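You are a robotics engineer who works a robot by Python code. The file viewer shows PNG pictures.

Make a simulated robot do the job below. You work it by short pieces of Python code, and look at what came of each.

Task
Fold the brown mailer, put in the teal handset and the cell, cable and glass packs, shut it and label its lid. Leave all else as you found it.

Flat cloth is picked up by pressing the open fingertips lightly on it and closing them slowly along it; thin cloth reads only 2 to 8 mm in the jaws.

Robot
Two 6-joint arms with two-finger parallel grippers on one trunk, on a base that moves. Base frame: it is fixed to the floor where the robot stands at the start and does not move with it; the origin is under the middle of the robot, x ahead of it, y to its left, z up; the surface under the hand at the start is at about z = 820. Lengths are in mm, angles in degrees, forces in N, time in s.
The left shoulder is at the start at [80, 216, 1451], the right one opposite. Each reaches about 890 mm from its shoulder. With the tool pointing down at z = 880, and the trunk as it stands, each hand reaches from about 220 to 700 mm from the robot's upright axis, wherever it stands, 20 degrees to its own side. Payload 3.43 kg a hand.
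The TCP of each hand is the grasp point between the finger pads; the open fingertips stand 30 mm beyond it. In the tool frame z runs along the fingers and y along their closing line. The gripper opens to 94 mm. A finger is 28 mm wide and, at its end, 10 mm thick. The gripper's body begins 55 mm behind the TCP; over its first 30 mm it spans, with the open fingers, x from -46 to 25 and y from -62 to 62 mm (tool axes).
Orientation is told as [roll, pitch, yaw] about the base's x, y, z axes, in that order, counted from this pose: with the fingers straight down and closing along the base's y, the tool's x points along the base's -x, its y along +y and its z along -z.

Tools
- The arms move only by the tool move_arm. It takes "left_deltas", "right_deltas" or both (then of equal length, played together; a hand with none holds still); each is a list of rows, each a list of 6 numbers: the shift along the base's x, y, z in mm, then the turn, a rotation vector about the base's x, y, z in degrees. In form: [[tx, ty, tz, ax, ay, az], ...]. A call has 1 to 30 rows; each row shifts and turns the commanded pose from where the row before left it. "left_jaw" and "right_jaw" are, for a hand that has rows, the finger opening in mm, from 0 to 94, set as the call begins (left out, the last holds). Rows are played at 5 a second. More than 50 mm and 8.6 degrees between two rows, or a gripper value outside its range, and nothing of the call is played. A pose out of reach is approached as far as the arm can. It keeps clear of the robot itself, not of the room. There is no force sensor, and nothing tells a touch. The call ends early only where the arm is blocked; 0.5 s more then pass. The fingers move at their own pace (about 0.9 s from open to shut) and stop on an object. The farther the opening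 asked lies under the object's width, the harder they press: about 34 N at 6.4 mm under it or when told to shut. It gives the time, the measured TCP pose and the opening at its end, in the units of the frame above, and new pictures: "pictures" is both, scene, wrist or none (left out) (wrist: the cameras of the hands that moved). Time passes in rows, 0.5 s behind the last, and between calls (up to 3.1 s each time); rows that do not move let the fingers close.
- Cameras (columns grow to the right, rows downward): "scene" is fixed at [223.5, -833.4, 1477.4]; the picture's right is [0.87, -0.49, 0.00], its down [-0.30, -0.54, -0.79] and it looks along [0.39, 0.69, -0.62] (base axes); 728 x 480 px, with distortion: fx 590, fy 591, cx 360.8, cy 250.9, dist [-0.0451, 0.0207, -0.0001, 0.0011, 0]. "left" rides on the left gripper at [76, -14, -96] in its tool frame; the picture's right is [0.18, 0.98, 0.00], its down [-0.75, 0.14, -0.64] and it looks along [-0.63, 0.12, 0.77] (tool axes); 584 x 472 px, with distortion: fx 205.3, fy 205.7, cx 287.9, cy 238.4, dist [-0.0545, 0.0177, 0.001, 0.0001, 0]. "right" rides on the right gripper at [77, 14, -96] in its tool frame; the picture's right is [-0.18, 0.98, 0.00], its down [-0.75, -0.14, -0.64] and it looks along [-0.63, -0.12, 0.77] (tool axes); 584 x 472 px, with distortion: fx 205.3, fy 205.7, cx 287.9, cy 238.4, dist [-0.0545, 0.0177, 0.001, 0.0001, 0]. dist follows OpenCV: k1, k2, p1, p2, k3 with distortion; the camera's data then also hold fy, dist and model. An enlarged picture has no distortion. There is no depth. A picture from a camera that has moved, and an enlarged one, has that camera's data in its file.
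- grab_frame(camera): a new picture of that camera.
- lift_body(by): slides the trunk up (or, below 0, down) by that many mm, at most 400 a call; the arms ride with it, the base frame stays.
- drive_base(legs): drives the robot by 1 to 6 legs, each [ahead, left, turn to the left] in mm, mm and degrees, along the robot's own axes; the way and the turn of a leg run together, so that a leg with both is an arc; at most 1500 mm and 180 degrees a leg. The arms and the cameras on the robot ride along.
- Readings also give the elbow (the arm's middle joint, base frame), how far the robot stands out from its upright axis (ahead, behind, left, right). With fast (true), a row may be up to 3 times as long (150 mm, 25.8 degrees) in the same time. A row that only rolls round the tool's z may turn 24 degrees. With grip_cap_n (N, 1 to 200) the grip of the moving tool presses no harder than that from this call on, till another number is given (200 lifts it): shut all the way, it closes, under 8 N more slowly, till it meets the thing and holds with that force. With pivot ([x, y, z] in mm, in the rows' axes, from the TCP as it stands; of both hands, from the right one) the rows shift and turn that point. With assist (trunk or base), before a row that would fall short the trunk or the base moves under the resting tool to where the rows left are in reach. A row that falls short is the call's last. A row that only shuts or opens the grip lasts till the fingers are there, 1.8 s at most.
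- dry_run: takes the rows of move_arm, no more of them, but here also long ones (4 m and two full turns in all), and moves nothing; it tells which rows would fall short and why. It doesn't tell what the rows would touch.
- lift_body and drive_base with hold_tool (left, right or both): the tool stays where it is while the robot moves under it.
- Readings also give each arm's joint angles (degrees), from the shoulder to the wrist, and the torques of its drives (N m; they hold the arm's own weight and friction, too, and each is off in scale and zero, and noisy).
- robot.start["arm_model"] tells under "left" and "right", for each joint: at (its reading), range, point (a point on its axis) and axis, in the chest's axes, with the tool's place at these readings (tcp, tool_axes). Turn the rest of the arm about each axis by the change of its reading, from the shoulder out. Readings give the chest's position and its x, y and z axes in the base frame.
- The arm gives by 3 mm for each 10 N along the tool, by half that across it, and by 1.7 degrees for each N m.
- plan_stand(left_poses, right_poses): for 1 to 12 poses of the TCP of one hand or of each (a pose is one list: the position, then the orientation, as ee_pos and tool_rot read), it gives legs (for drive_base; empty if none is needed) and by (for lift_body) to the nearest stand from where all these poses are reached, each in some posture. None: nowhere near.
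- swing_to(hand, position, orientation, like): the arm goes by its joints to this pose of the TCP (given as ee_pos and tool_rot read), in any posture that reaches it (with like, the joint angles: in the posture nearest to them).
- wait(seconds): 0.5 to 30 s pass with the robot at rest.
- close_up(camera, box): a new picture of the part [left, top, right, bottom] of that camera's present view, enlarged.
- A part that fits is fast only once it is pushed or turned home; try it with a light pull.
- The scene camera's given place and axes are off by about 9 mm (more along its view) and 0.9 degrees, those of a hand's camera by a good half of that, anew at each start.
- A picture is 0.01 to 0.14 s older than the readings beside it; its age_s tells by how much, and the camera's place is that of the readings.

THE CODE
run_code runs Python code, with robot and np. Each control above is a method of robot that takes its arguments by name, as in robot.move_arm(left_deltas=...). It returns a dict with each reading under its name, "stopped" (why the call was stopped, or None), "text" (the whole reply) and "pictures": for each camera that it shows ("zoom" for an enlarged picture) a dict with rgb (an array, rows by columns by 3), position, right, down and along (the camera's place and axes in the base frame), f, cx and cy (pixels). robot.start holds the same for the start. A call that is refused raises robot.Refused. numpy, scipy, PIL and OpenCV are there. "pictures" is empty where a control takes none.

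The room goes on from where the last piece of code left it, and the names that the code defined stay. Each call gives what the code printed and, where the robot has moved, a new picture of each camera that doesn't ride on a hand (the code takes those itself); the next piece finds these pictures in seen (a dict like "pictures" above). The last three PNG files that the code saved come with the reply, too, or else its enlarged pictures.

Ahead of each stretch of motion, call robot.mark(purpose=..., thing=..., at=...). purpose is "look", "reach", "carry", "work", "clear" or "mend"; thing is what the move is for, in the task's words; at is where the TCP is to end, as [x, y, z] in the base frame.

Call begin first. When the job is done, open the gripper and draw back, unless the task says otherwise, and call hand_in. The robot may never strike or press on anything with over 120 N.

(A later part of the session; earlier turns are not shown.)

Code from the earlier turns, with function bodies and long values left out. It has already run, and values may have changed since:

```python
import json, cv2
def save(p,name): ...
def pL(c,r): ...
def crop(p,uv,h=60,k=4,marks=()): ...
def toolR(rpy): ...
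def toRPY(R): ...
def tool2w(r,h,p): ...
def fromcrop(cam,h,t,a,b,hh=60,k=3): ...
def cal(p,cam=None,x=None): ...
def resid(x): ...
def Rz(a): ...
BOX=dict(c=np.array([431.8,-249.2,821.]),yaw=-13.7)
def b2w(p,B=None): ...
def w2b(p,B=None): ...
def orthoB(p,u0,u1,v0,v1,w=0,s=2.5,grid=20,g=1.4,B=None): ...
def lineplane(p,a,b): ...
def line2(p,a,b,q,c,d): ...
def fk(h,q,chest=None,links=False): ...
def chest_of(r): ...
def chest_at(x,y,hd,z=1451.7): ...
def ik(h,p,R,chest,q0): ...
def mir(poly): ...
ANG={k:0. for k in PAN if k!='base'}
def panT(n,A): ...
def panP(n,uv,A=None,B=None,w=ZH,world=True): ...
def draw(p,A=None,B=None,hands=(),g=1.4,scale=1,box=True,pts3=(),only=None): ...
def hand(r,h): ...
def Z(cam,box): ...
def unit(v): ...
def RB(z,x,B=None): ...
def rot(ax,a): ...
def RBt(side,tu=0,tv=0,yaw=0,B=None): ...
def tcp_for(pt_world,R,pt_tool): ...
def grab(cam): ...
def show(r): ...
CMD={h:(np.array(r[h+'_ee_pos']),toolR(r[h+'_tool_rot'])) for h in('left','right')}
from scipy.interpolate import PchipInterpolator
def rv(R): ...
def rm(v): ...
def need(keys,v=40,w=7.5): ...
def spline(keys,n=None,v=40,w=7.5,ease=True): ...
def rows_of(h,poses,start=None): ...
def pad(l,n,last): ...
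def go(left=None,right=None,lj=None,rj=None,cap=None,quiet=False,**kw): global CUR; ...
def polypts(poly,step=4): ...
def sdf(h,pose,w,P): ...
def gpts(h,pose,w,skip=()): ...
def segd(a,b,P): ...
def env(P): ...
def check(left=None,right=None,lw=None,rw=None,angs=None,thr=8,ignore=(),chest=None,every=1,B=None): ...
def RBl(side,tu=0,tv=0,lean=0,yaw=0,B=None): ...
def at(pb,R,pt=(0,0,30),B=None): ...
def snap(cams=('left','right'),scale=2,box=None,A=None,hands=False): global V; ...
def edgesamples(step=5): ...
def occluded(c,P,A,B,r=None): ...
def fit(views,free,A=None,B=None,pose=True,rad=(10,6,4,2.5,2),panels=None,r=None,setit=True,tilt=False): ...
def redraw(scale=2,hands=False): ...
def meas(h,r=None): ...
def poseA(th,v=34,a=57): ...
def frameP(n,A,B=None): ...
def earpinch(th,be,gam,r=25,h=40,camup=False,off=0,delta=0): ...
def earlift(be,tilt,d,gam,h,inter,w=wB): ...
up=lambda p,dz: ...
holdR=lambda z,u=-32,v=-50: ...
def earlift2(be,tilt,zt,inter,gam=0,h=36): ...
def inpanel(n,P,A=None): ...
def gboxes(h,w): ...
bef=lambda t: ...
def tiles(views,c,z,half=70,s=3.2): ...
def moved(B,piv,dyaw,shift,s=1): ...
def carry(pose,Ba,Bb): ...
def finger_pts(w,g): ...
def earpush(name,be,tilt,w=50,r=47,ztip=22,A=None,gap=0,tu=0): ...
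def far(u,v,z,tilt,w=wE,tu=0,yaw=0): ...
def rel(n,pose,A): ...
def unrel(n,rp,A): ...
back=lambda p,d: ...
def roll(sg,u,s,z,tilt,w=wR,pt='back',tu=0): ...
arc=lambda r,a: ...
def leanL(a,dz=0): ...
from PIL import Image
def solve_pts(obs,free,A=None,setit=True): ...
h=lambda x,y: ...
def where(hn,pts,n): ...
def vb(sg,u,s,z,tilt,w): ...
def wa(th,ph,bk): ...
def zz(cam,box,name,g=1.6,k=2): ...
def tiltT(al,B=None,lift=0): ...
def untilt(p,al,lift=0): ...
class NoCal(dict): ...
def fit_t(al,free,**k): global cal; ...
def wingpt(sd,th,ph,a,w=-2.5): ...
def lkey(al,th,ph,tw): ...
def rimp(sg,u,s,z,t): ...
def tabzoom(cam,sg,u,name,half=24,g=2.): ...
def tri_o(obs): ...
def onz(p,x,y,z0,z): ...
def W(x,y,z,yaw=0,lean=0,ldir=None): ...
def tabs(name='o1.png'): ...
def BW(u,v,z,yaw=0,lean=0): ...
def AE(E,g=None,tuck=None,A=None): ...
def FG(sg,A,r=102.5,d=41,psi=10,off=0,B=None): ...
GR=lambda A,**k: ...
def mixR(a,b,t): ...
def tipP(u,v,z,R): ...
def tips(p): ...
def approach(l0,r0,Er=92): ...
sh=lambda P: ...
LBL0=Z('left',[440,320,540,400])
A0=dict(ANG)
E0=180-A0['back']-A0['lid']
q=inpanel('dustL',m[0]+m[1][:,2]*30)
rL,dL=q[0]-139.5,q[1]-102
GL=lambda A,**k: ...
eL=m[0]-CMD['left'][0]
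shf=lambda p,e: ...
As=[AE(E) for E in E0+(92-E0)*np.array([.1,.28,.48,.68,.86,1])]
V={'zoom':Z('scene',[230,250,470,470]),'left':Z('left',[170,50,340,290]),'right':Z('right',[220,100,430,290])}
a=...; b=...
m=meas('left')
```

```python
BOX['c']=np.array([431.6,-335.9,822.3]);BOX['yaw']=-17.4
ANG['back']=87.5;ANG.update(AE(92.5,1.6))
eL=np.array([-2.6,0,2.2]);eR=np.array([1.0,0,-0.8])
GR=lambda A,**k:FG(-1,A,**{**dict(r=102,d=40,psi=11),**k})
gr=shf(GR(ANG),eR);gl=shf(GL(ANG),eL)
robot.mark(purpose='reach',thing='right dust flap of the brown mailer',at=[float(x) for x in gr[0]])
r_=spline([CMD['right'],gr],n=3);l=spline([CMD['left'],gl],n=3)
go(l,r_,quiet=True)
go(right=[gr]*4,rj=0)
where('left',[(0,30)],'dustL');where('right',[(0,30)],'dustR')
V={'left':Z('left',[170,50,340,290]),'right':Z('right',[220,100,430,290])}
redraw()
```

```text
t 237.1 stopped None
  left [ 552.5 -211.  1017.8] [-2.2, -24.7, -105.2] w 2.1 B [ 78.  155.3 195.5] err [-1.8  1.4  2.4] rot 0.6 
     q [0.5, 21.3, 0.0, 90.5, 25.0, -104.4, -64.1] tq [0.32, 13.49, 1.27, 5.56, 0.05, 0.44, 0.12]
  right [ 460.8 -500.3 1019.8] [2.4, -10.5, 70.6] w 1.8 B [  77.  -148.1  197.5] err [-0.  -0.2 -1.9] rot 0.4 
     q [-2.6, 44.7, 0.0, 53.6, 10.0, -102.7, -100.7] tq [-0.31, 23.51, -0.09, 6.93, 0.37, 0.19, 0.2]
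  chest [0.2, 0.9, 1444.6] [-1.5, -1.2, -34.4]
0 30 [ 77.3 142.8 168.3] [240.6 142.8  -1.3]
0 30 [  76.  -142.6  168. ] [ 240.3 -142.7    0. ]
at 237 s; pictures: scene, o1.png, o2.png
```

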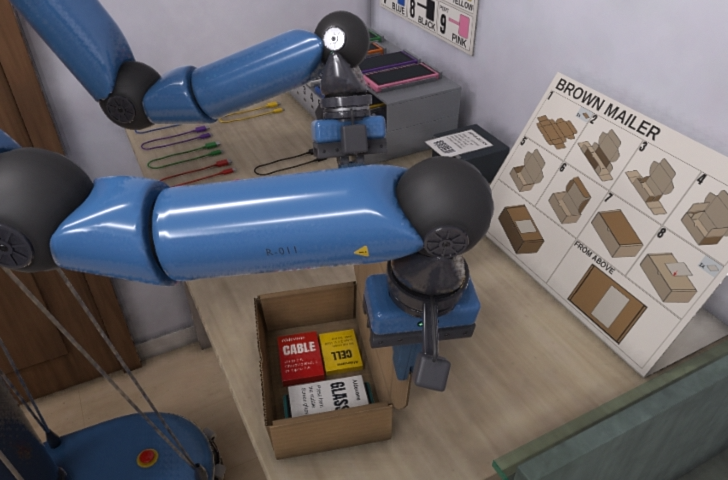

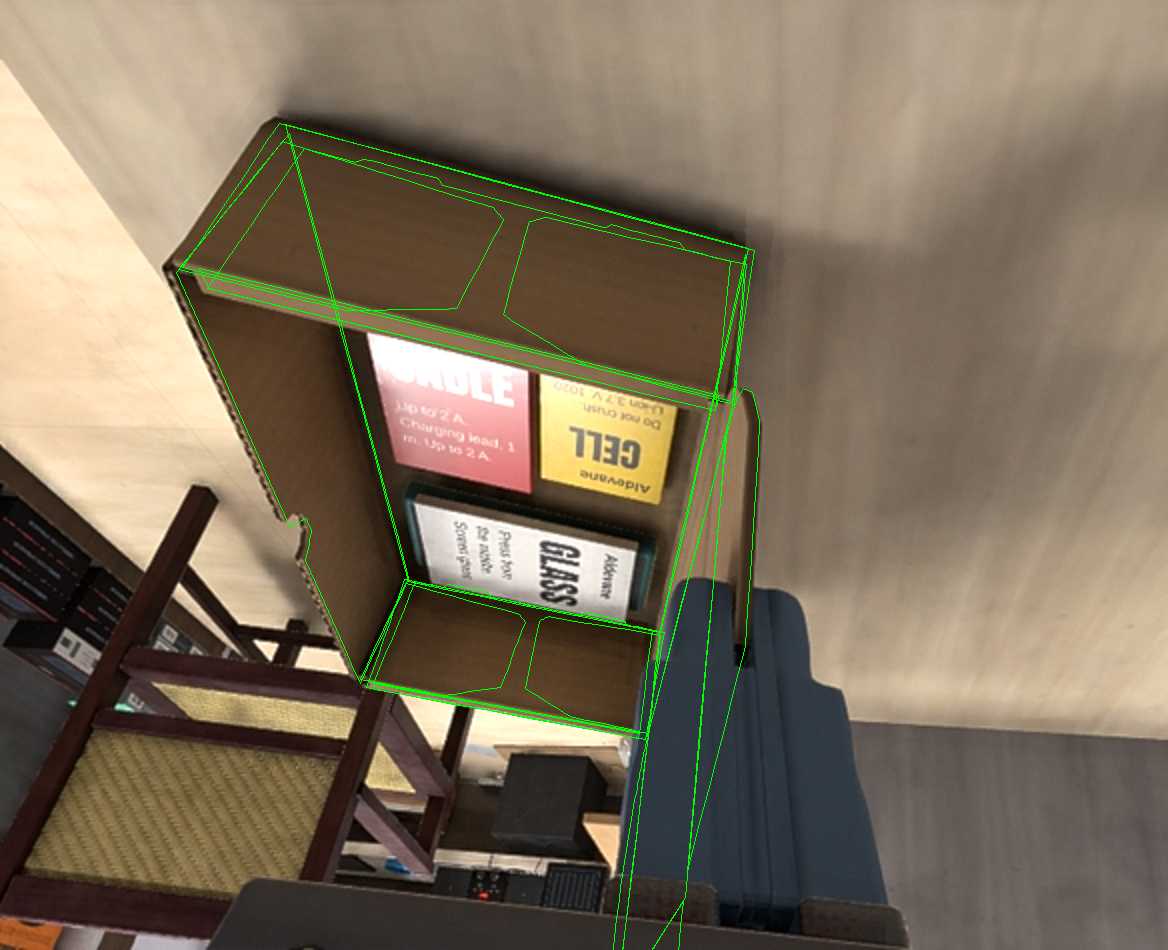

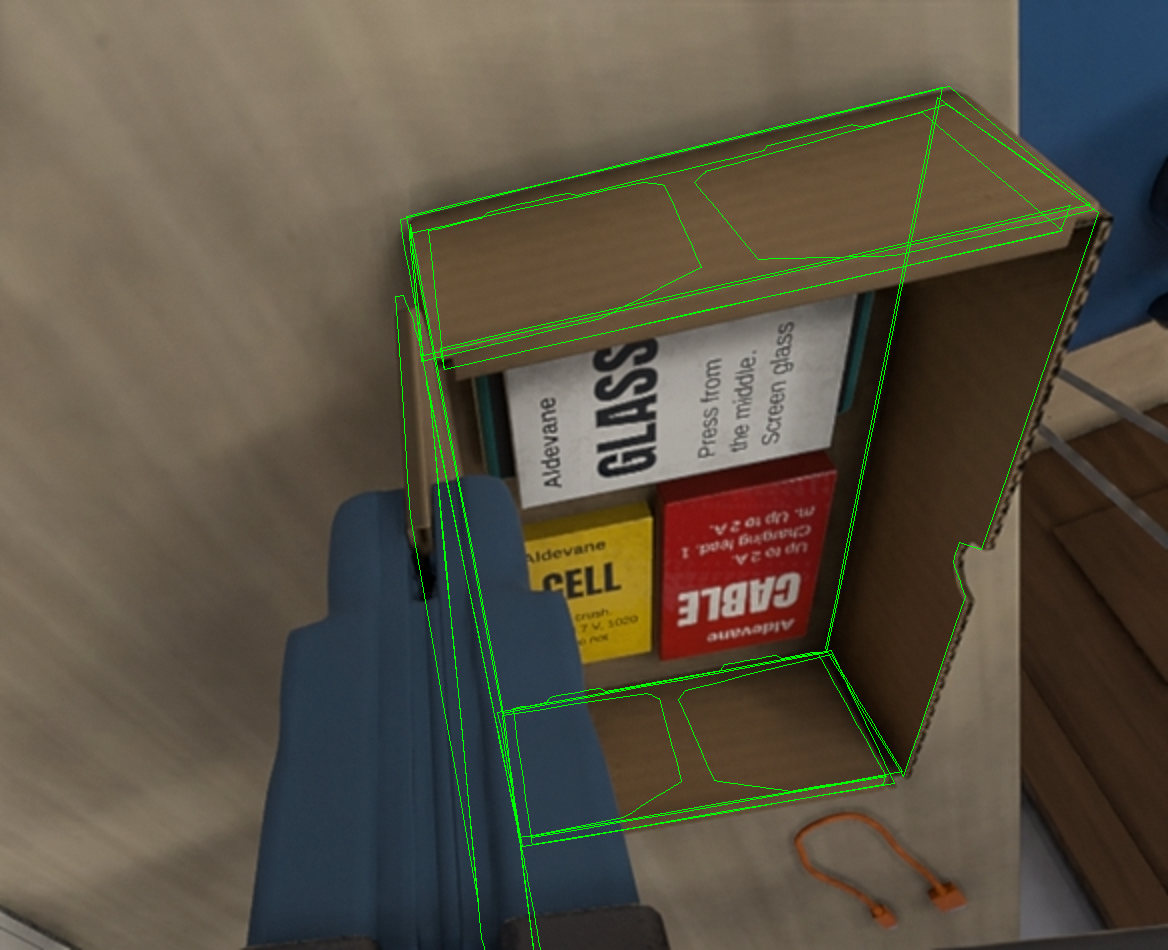

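```python
BOX['c']=b2w([-0.3,1.6,0])
m=meas('right');q=inpanel('dustR',m[0]+m[1][:,2]*30);rR,dR=q[0]-139.5,-q[1]-102;print(rR,dR)
GR=lambda A,**k:FG(-1,A,**{**dict(r=rR,d=dR,psi=11),**k})
eL=np.array([-1.8,1.0,2.0]);eR=np.array([0,-0.2,-1.5])
def lidpath(keys,n):
    K=np.array(keys,float);s=np.r_[0,np.cumsum(np.linalg.norm(np.diff(K,axis=0),axis=1))]
    d=np.ones(n);d[0]=.6;d[-1]=.5;t=np.cumsum(d)/d.sum()*s[-1]
    return PchipInterpolator(s,K)(np.minimum(t,s[-1]))
EG=lidpath([(92.5,1.6),(90.5,25),(88,50),(85,72),(82,88),(78,95)],14)
As=[AE(E,g) for E,g in EG]
l=[shf(GL(a),eL) for a in As];r_=[shf(GR(a),eR) for a in As]
print(np.round(max(np.linalg.norm(np.array(rows_of('left',l))[:,3:],axis=1)),1))
robot.mark(purpose='work',thing='dust flaps of the brown mailer (fold in)',at=[float(x) for x in l[-1][0]])
go(l,r_);ANG.update(As[-1])
where('left',[(0,30)],'dustL');where('right',[(0,30)],'dustR')
V={'zoom':Z('scene',[230,230,470,470]),'left':grab('left'),'right':grab('right')}
redraw()
```

```text
100.84660435959768 42.28526853906436
7.3
t 240.4 stopped None
  left [ 457.  -241.  1003.8] [-0.9, -36.8, -12.3] w 2.1 B [ -3.8  96.6 181.5] err [-2.6  0.8  1.7] rot 0.5 
     q [-32.1, 4.7, 0.0, 106.8, -28.5, -87.4, 49.0] tq [-0.3, 10.43, 1.21, 6.44, -0.54, 1.18, 0.11]
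  right [ 402.8 -427.8 1009. ] [0.8, -22.4, -22.8] w 1.8 B [  0.3 -97.9 186.7] err [-0.  -0.8  0.5] rot 0.7 
     q [-9.6, 13.1, 0.0, 101.1, 1.5, -91.8, -1.6] tq [-1.03, 13.07, -0.03, 6.35, 0.6, 0.46, 0.11]
  chest [-0.2, -0.8, 1444.7] [-1.5, -1.2, -34.4]
0 30 [ 14.1  97.7 157.5] [240.3 142.   -0.4]
0 30 [ 11.7 -98.6 159. ] [ 242.2 -144.    -1.5]
at 240 s; pictures: scene, o1.png, o2.png, o3.png
```

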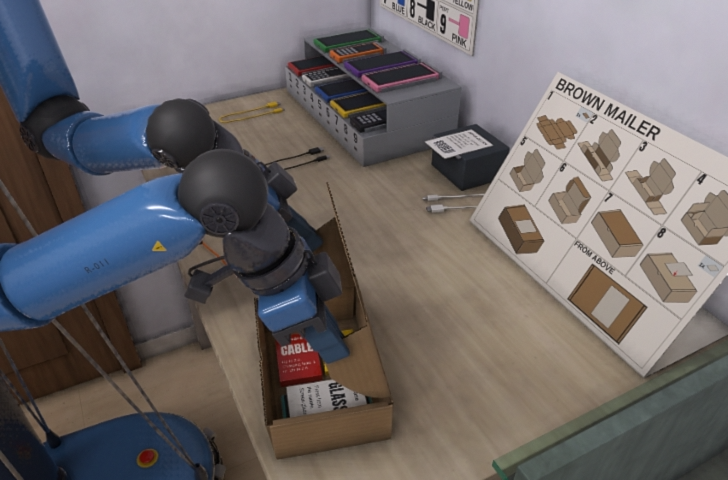

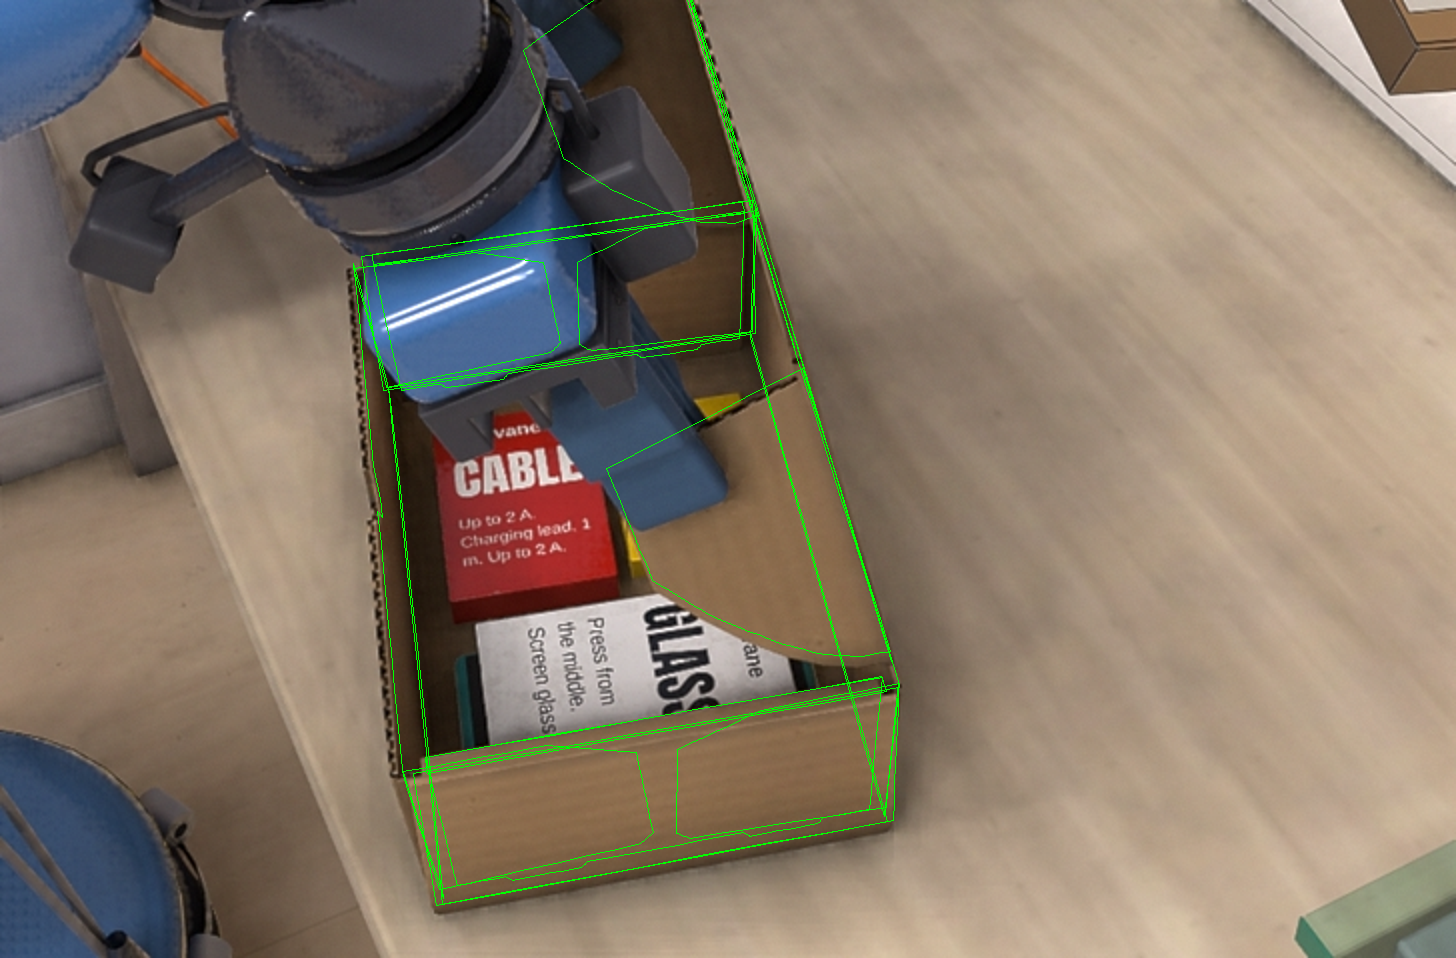

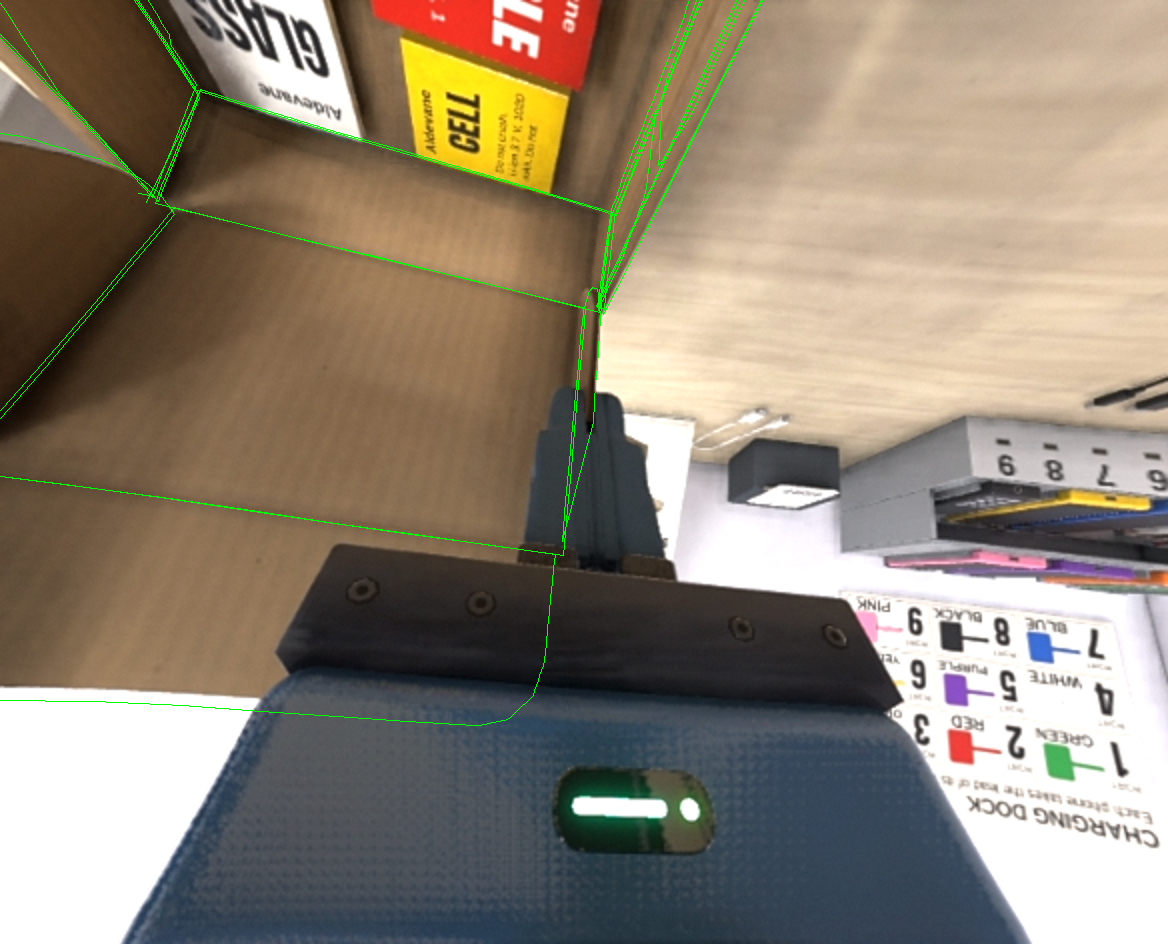

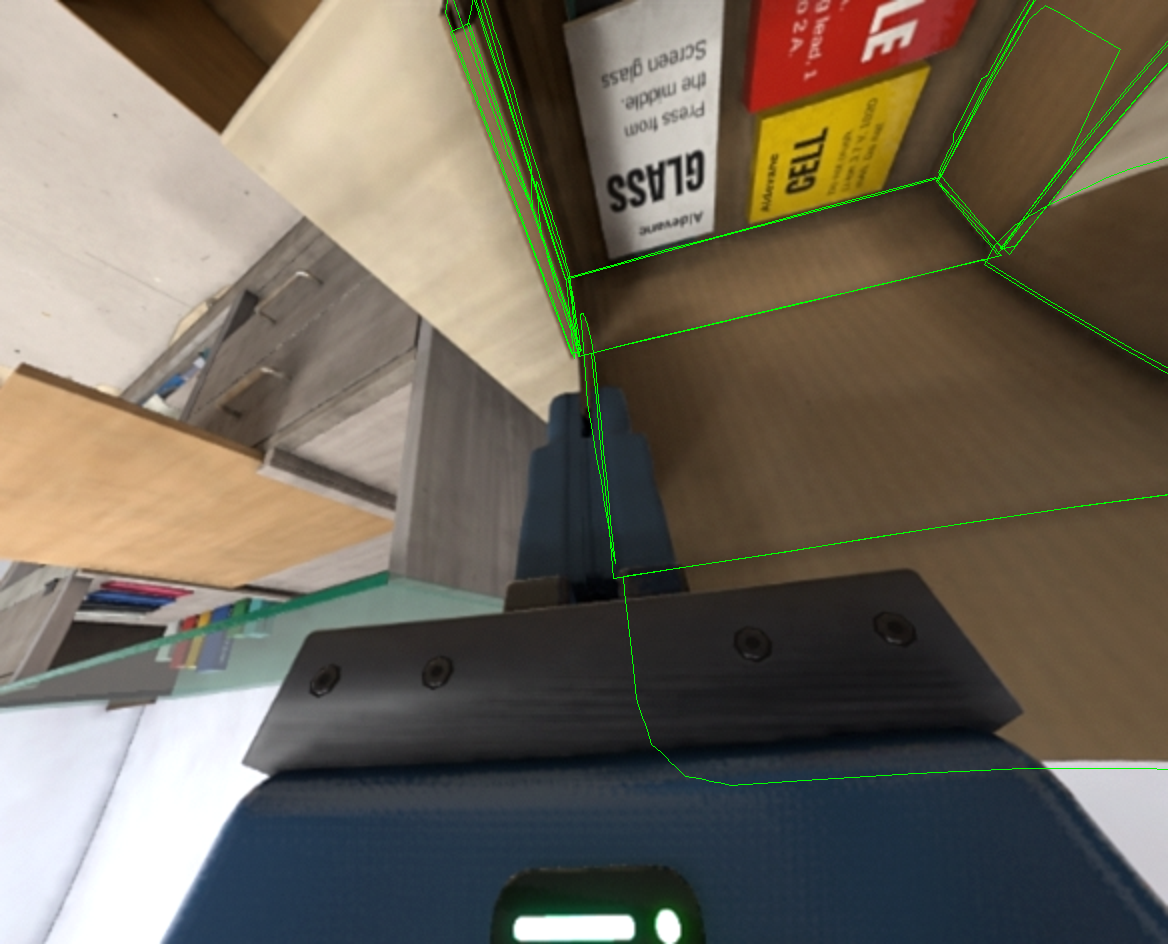

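```python
LBL1=Z('left',[345,195,440,270])
a_=zz('left',[255,100,345,190],'o1.png',g=1.5,k=1);b_=zz('right',[245,120,335,210],'o2.png',g=1.8,k=1)
save(np.hstack([np.array(Image.open('o1.png')),np.array(Image.open('o2.png'))]),'o1.png')
save(cv2.resize(LBL1['rgb'],None,fx=2,fy=2,interpolation=cv2.INTER_CUBIC),'o2.png')
save(cv2.resize(LBL0['rgb'],None,fx=2,fy=2,interpolation=cv2.INTER_CUBIC),'o3.png')
```

```text
at 240 s; pictures: o1.png, o2.png, o3.png
```

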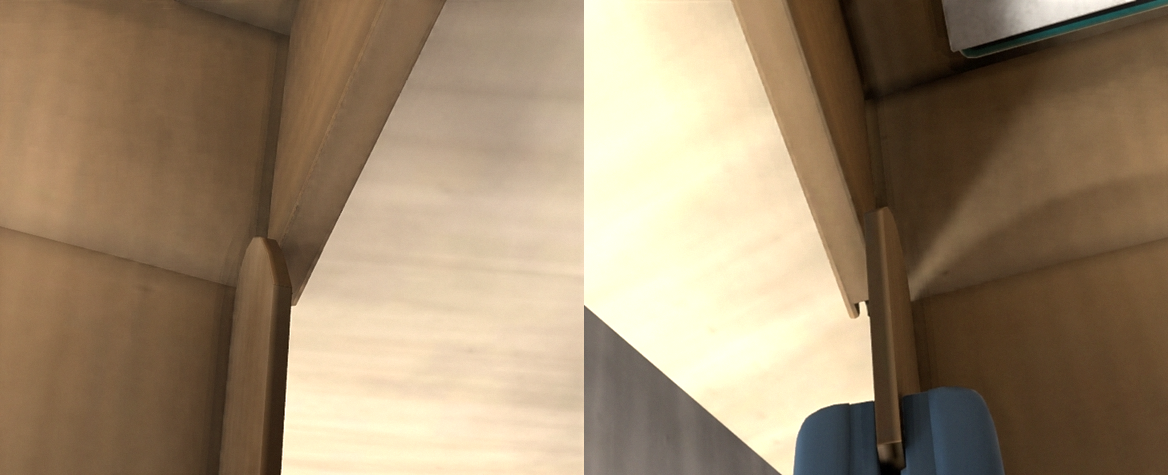

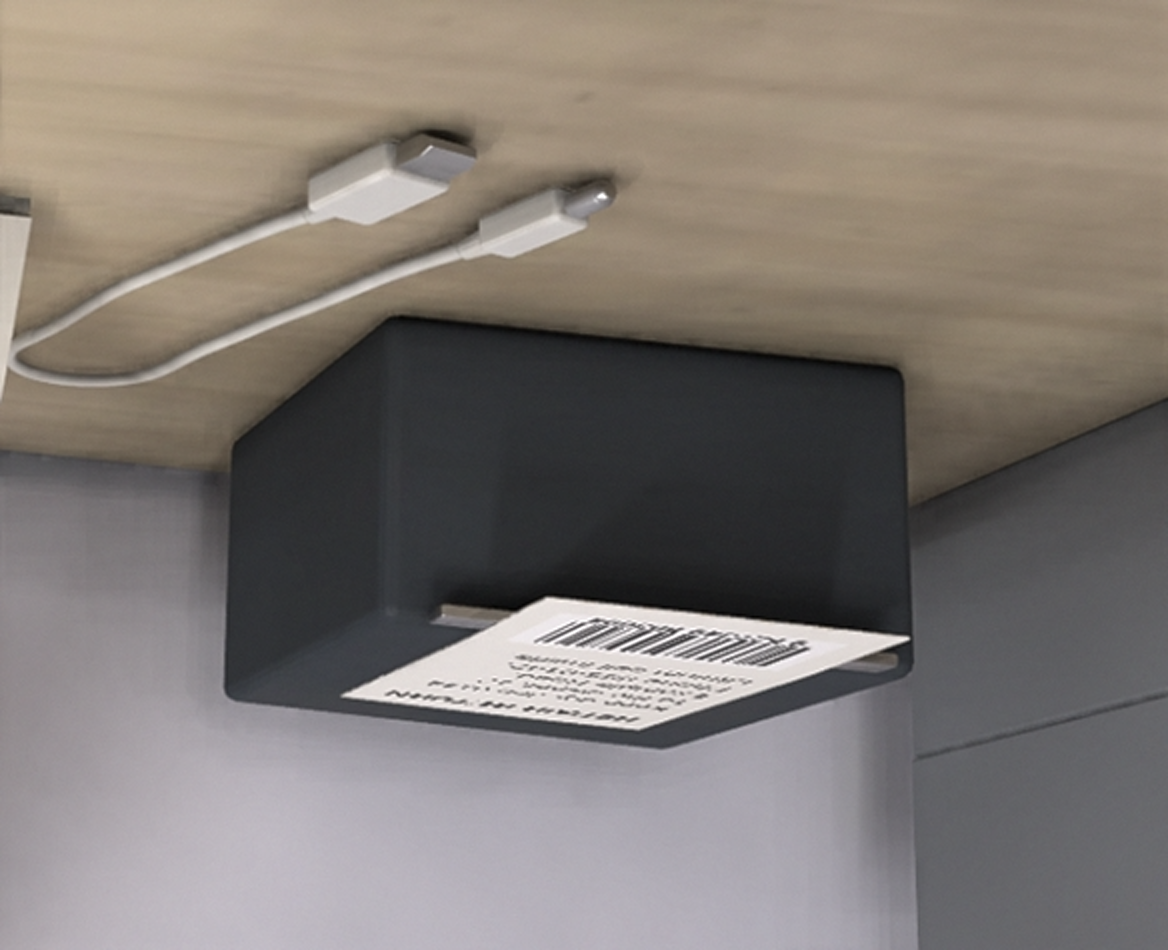

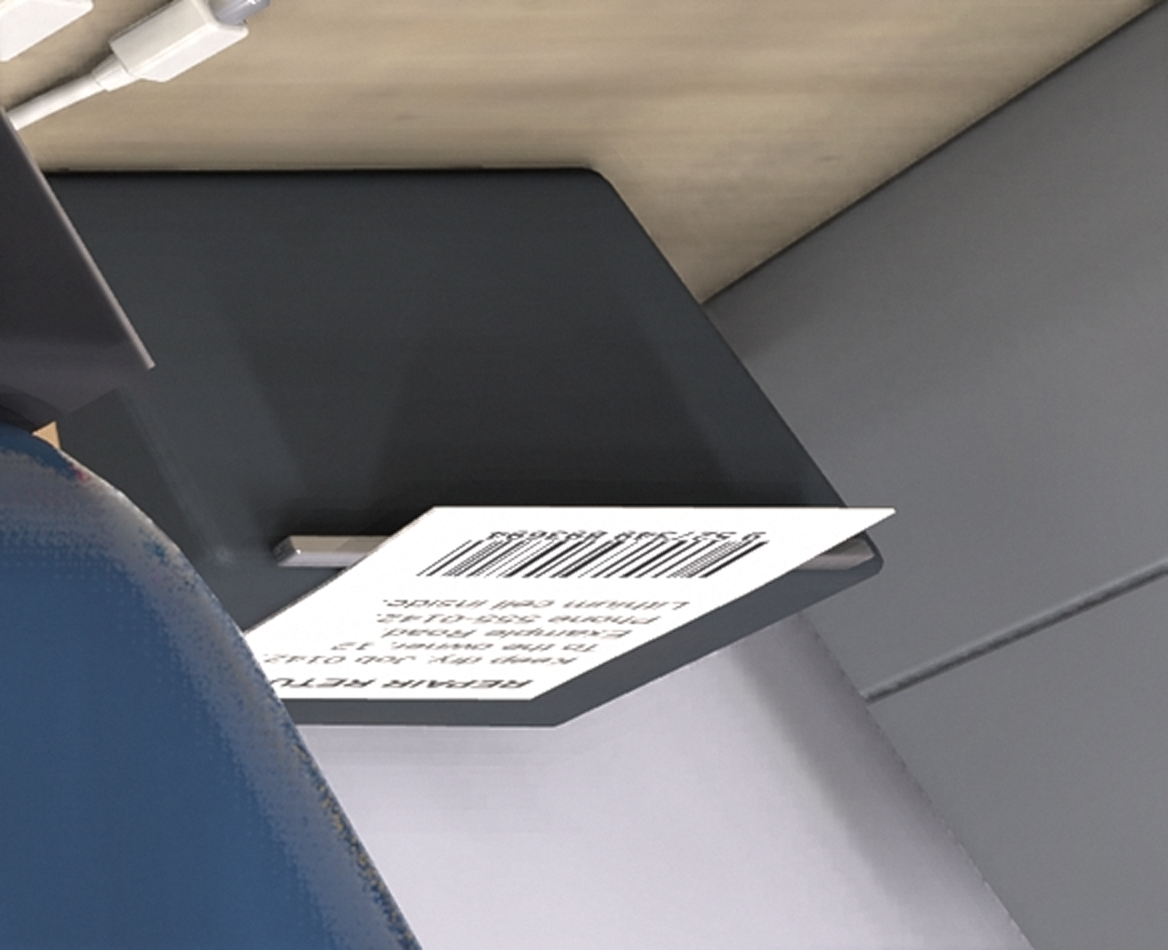

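```python
eL=np.array([-2.4,0.8,1.7]);eR=np.array([0,-0.5,0.2])
EG=lidpath([(78,95),(70,96),(60,96),(52,95)],6)
As=[AE(E,g) for E,g in EG]
l=[shf(GL(a),eL) for a in As];r_=[shf(GR(a),eR) for a in As]
robot.mark(purpose='work',thing='lid of the brown mailer (dust flaps in)',at=[float(x) for x in GL(AE(38,91))[0]])
go(l,r_);ANG.update(As[-1])
where('left',[(0,30)],'dustL');where('right',[(0,30)],'dustR')
V={'zoom':Z('scene',[230,230,470,470]),'left':grab('left'),'right':grab('right')}
redraw()
```

```text
t 242.0 stopped None
  left [ 416.9 -227.2  958.8] [-6.0, -62.9, -8.2] w 2.1 B [-46.2  97.7 136.5] err [-2.8  1.7  1.8] rot 0.4 
     q [-46.1, -5.9, 0.0, 97.3, -60.2, -68.9, 80.0] tq [-1.28, 7.14, 1.22, 6.95, -0.91, 1.24, 0.07]
  right [ 361.4 -413.6  963.3] [4.4, -48.8, -25.0] w 1.8 B [-43.5 -96.7 141. ] err [ 0.6 -0.1  0.8] rot 0.4 
     q [-6.8, -8.2, 0.0, 107.8, 7.9, -51.3, -6.6] tq [-1.48, 5.97, -0.34, 5.62, 0.3, 0.25, 0.16]
  chest [-0.3, -1.0, 1444.8] [-1.5, -1.2, -34.4]
0 30 [-19.5  98.9 122.9] [241.  141.5  -1.6]
0 30 [-20.8 -97.4 121.3] [ 240.5 -143.7   -0.3]
at 242 s; pictures: scene, o1.png, o2.png, o3.png
```

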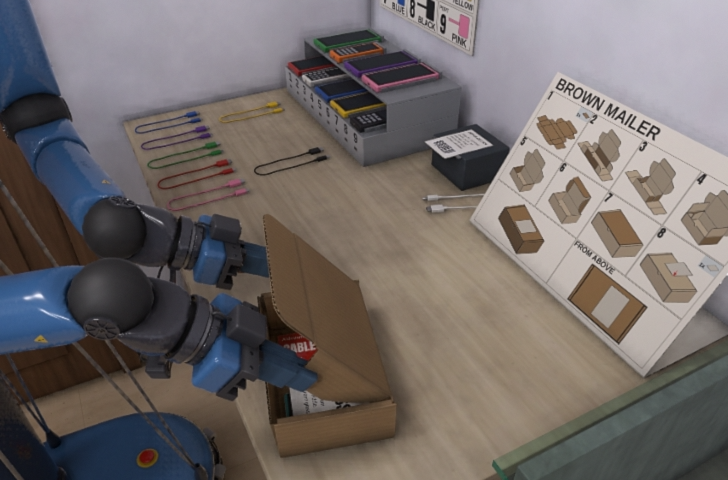

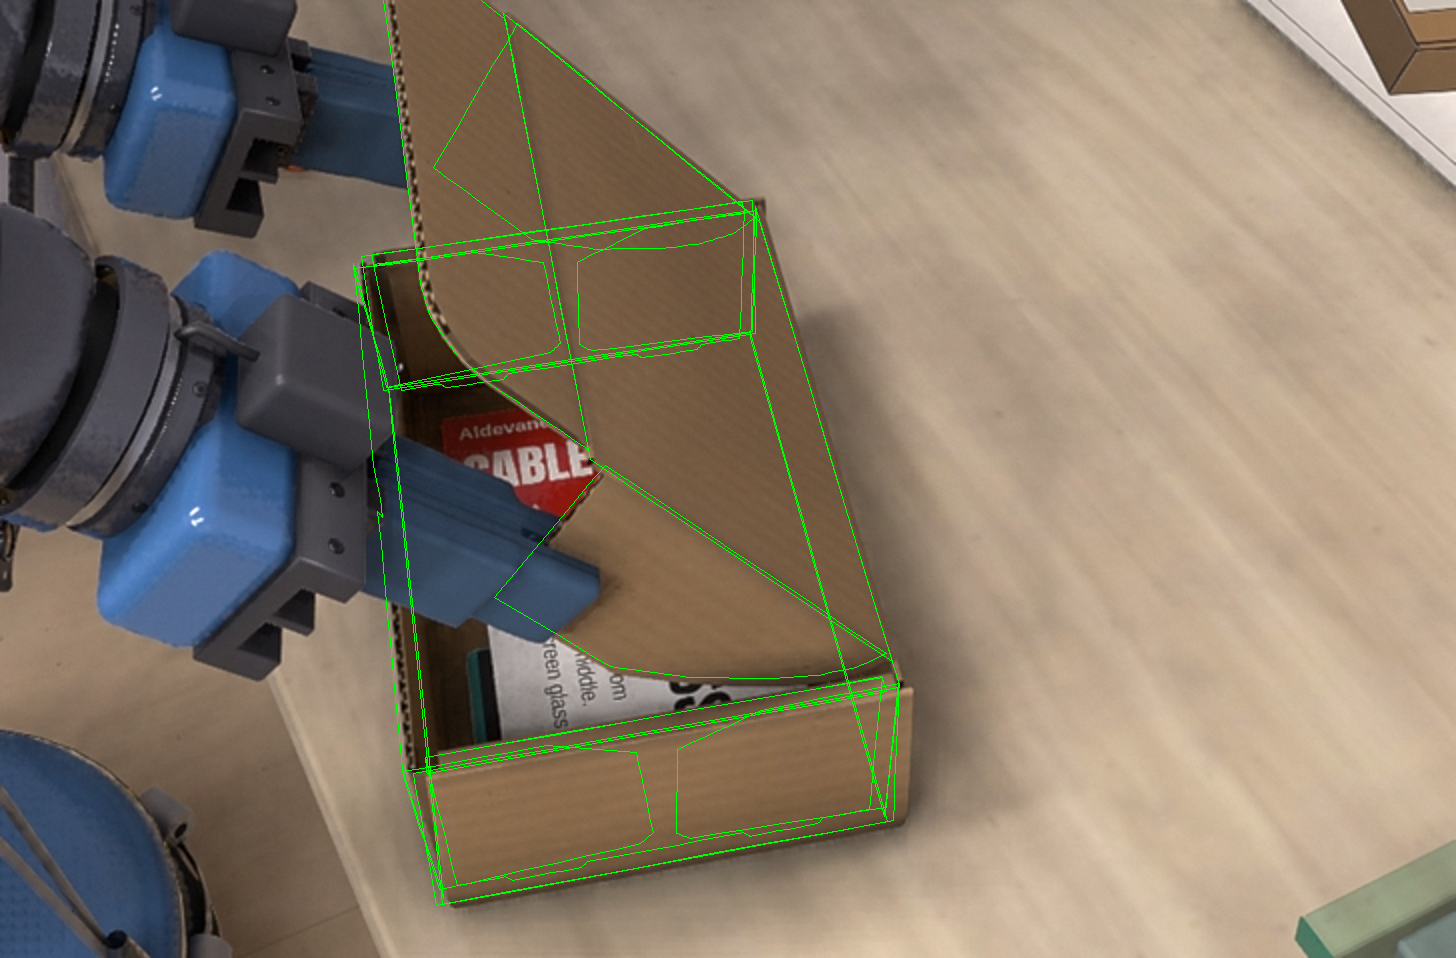

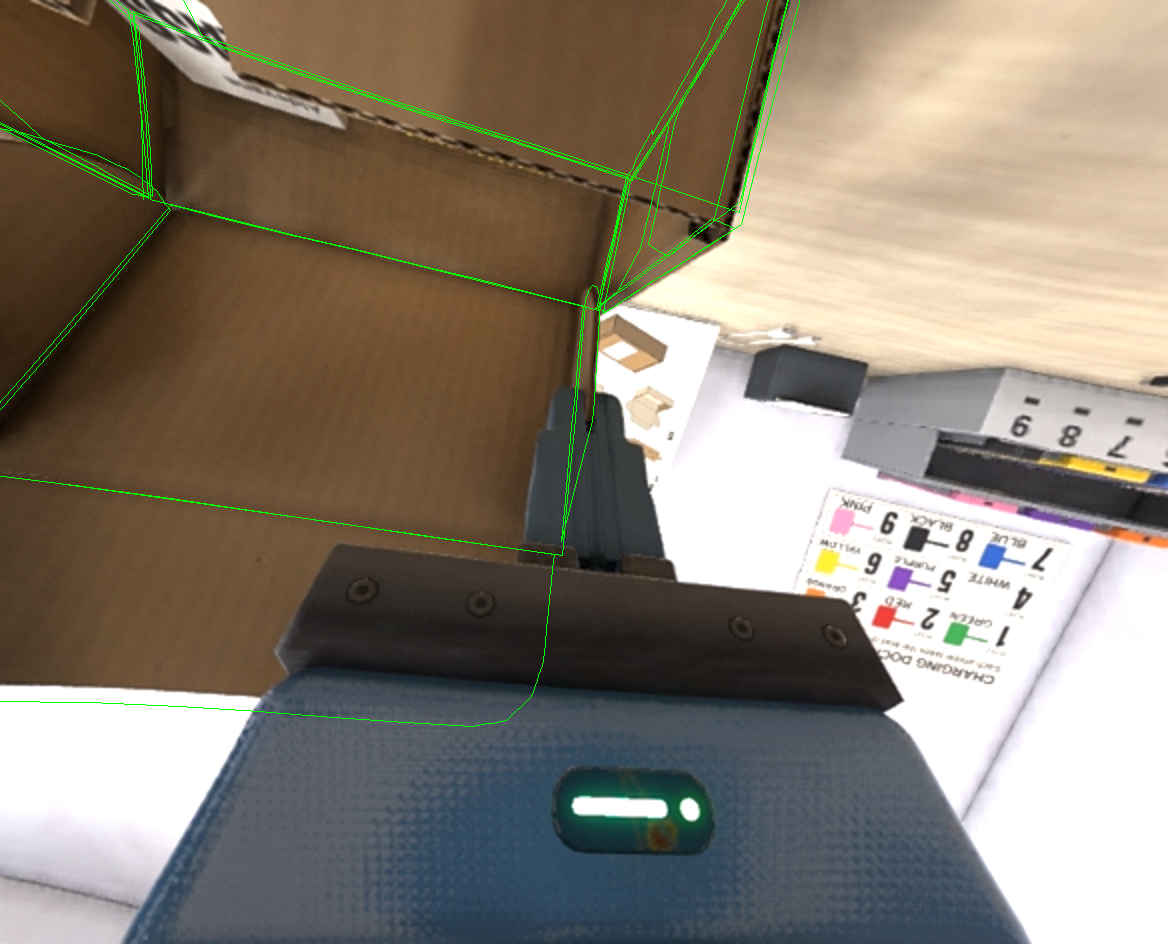

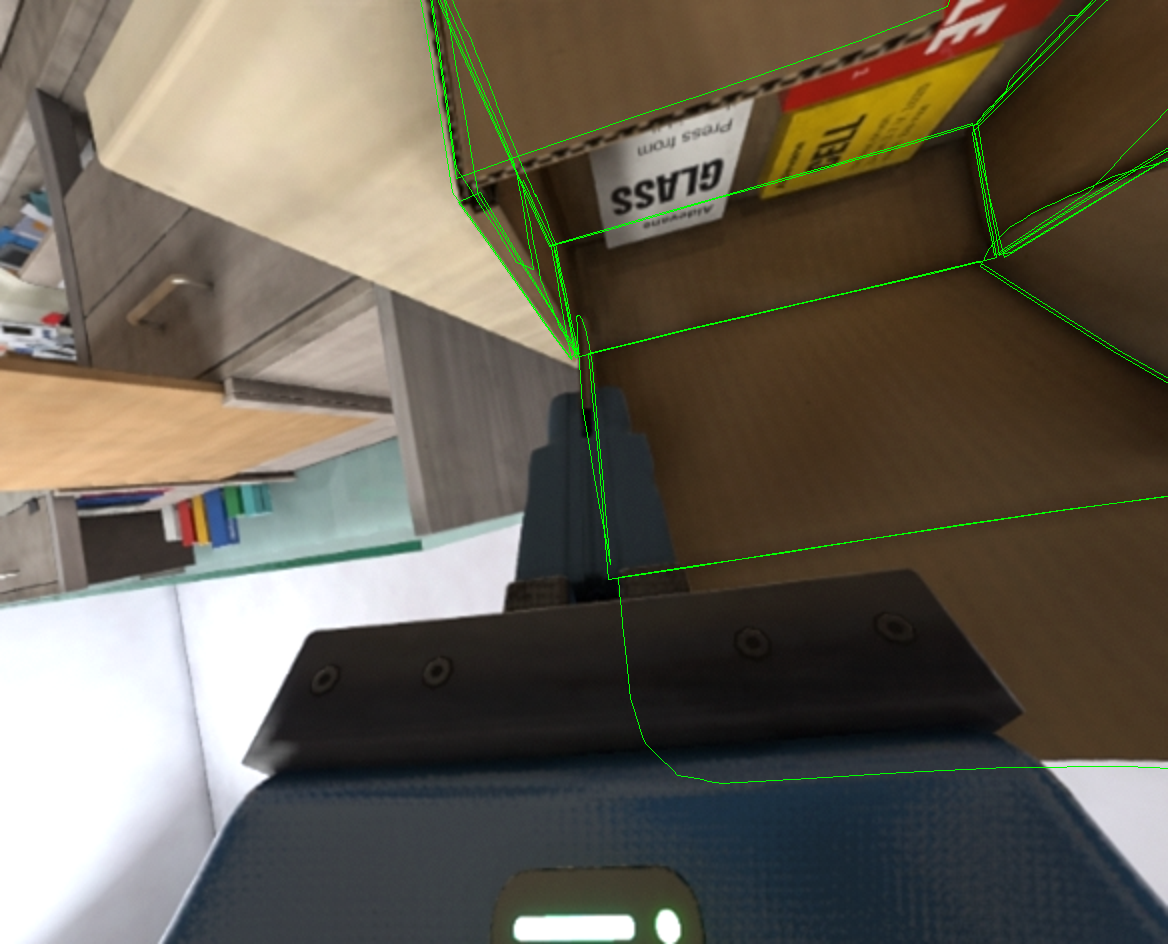

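```python
Hw=panP('lid',[139.5,0]);print('hinge',np.round(w2b(Hw),1))
a=dict(ANG);a['back']=90.5;a=AE(52,95,A=a);b=dict(BOX);b['c']=b2w([3.6,0,0])
Vs=[Z('scene',[230,230,470,470]),Z('left',[40,0,420,200]),Z('right',[190,0,570,200])]
for p in Vs:
    a1,b1=fit([p],['front'],A=a,B=b,panels=['front','outL','outR','rimL','rimR'],rad=(4,3,2),setit=False);print(p['cam'],np.round(w2b(b1['c']),1))
a1,b1=fit(Vs,['front'],A=a,B=b,panels=['front','outL','outR','rimL','rimR'],rad=(4,3,2),setit=False);print(np.round(w2b(b1['c']),1))
for i,p in enumerate(Vs): save(draw(cal(p),a1,b1,scale=2,g=1.3),'o%d.png'%(i+1))
```

```text
hinge [73.6 -0.  66.9]
fit c [ 434.9 -337.2  822.3] yaw -17.7 {'front': 85.9} med 0.48 173
scene [ 3.8 -1.9  0. ]
fit c [ 438.4 -335.7  822.3] yaw -18.2 {'front': 85.3} med 0.15 111
left [6.7 0.6 0. ]
fit c [ 434.4 -334.8  822.3] yaw -17.3 {'front': 86.3} med 0.10 118
right [2.6 0.3 0. ]
fit c [ 435.4 -335.5  822.3] yaw -17.6 {'front': 86.1} med 0.43 389
[ 3.8 -0.1  0. ]
at 242 s; pictures: o1.png, o2.png, o3.png
```

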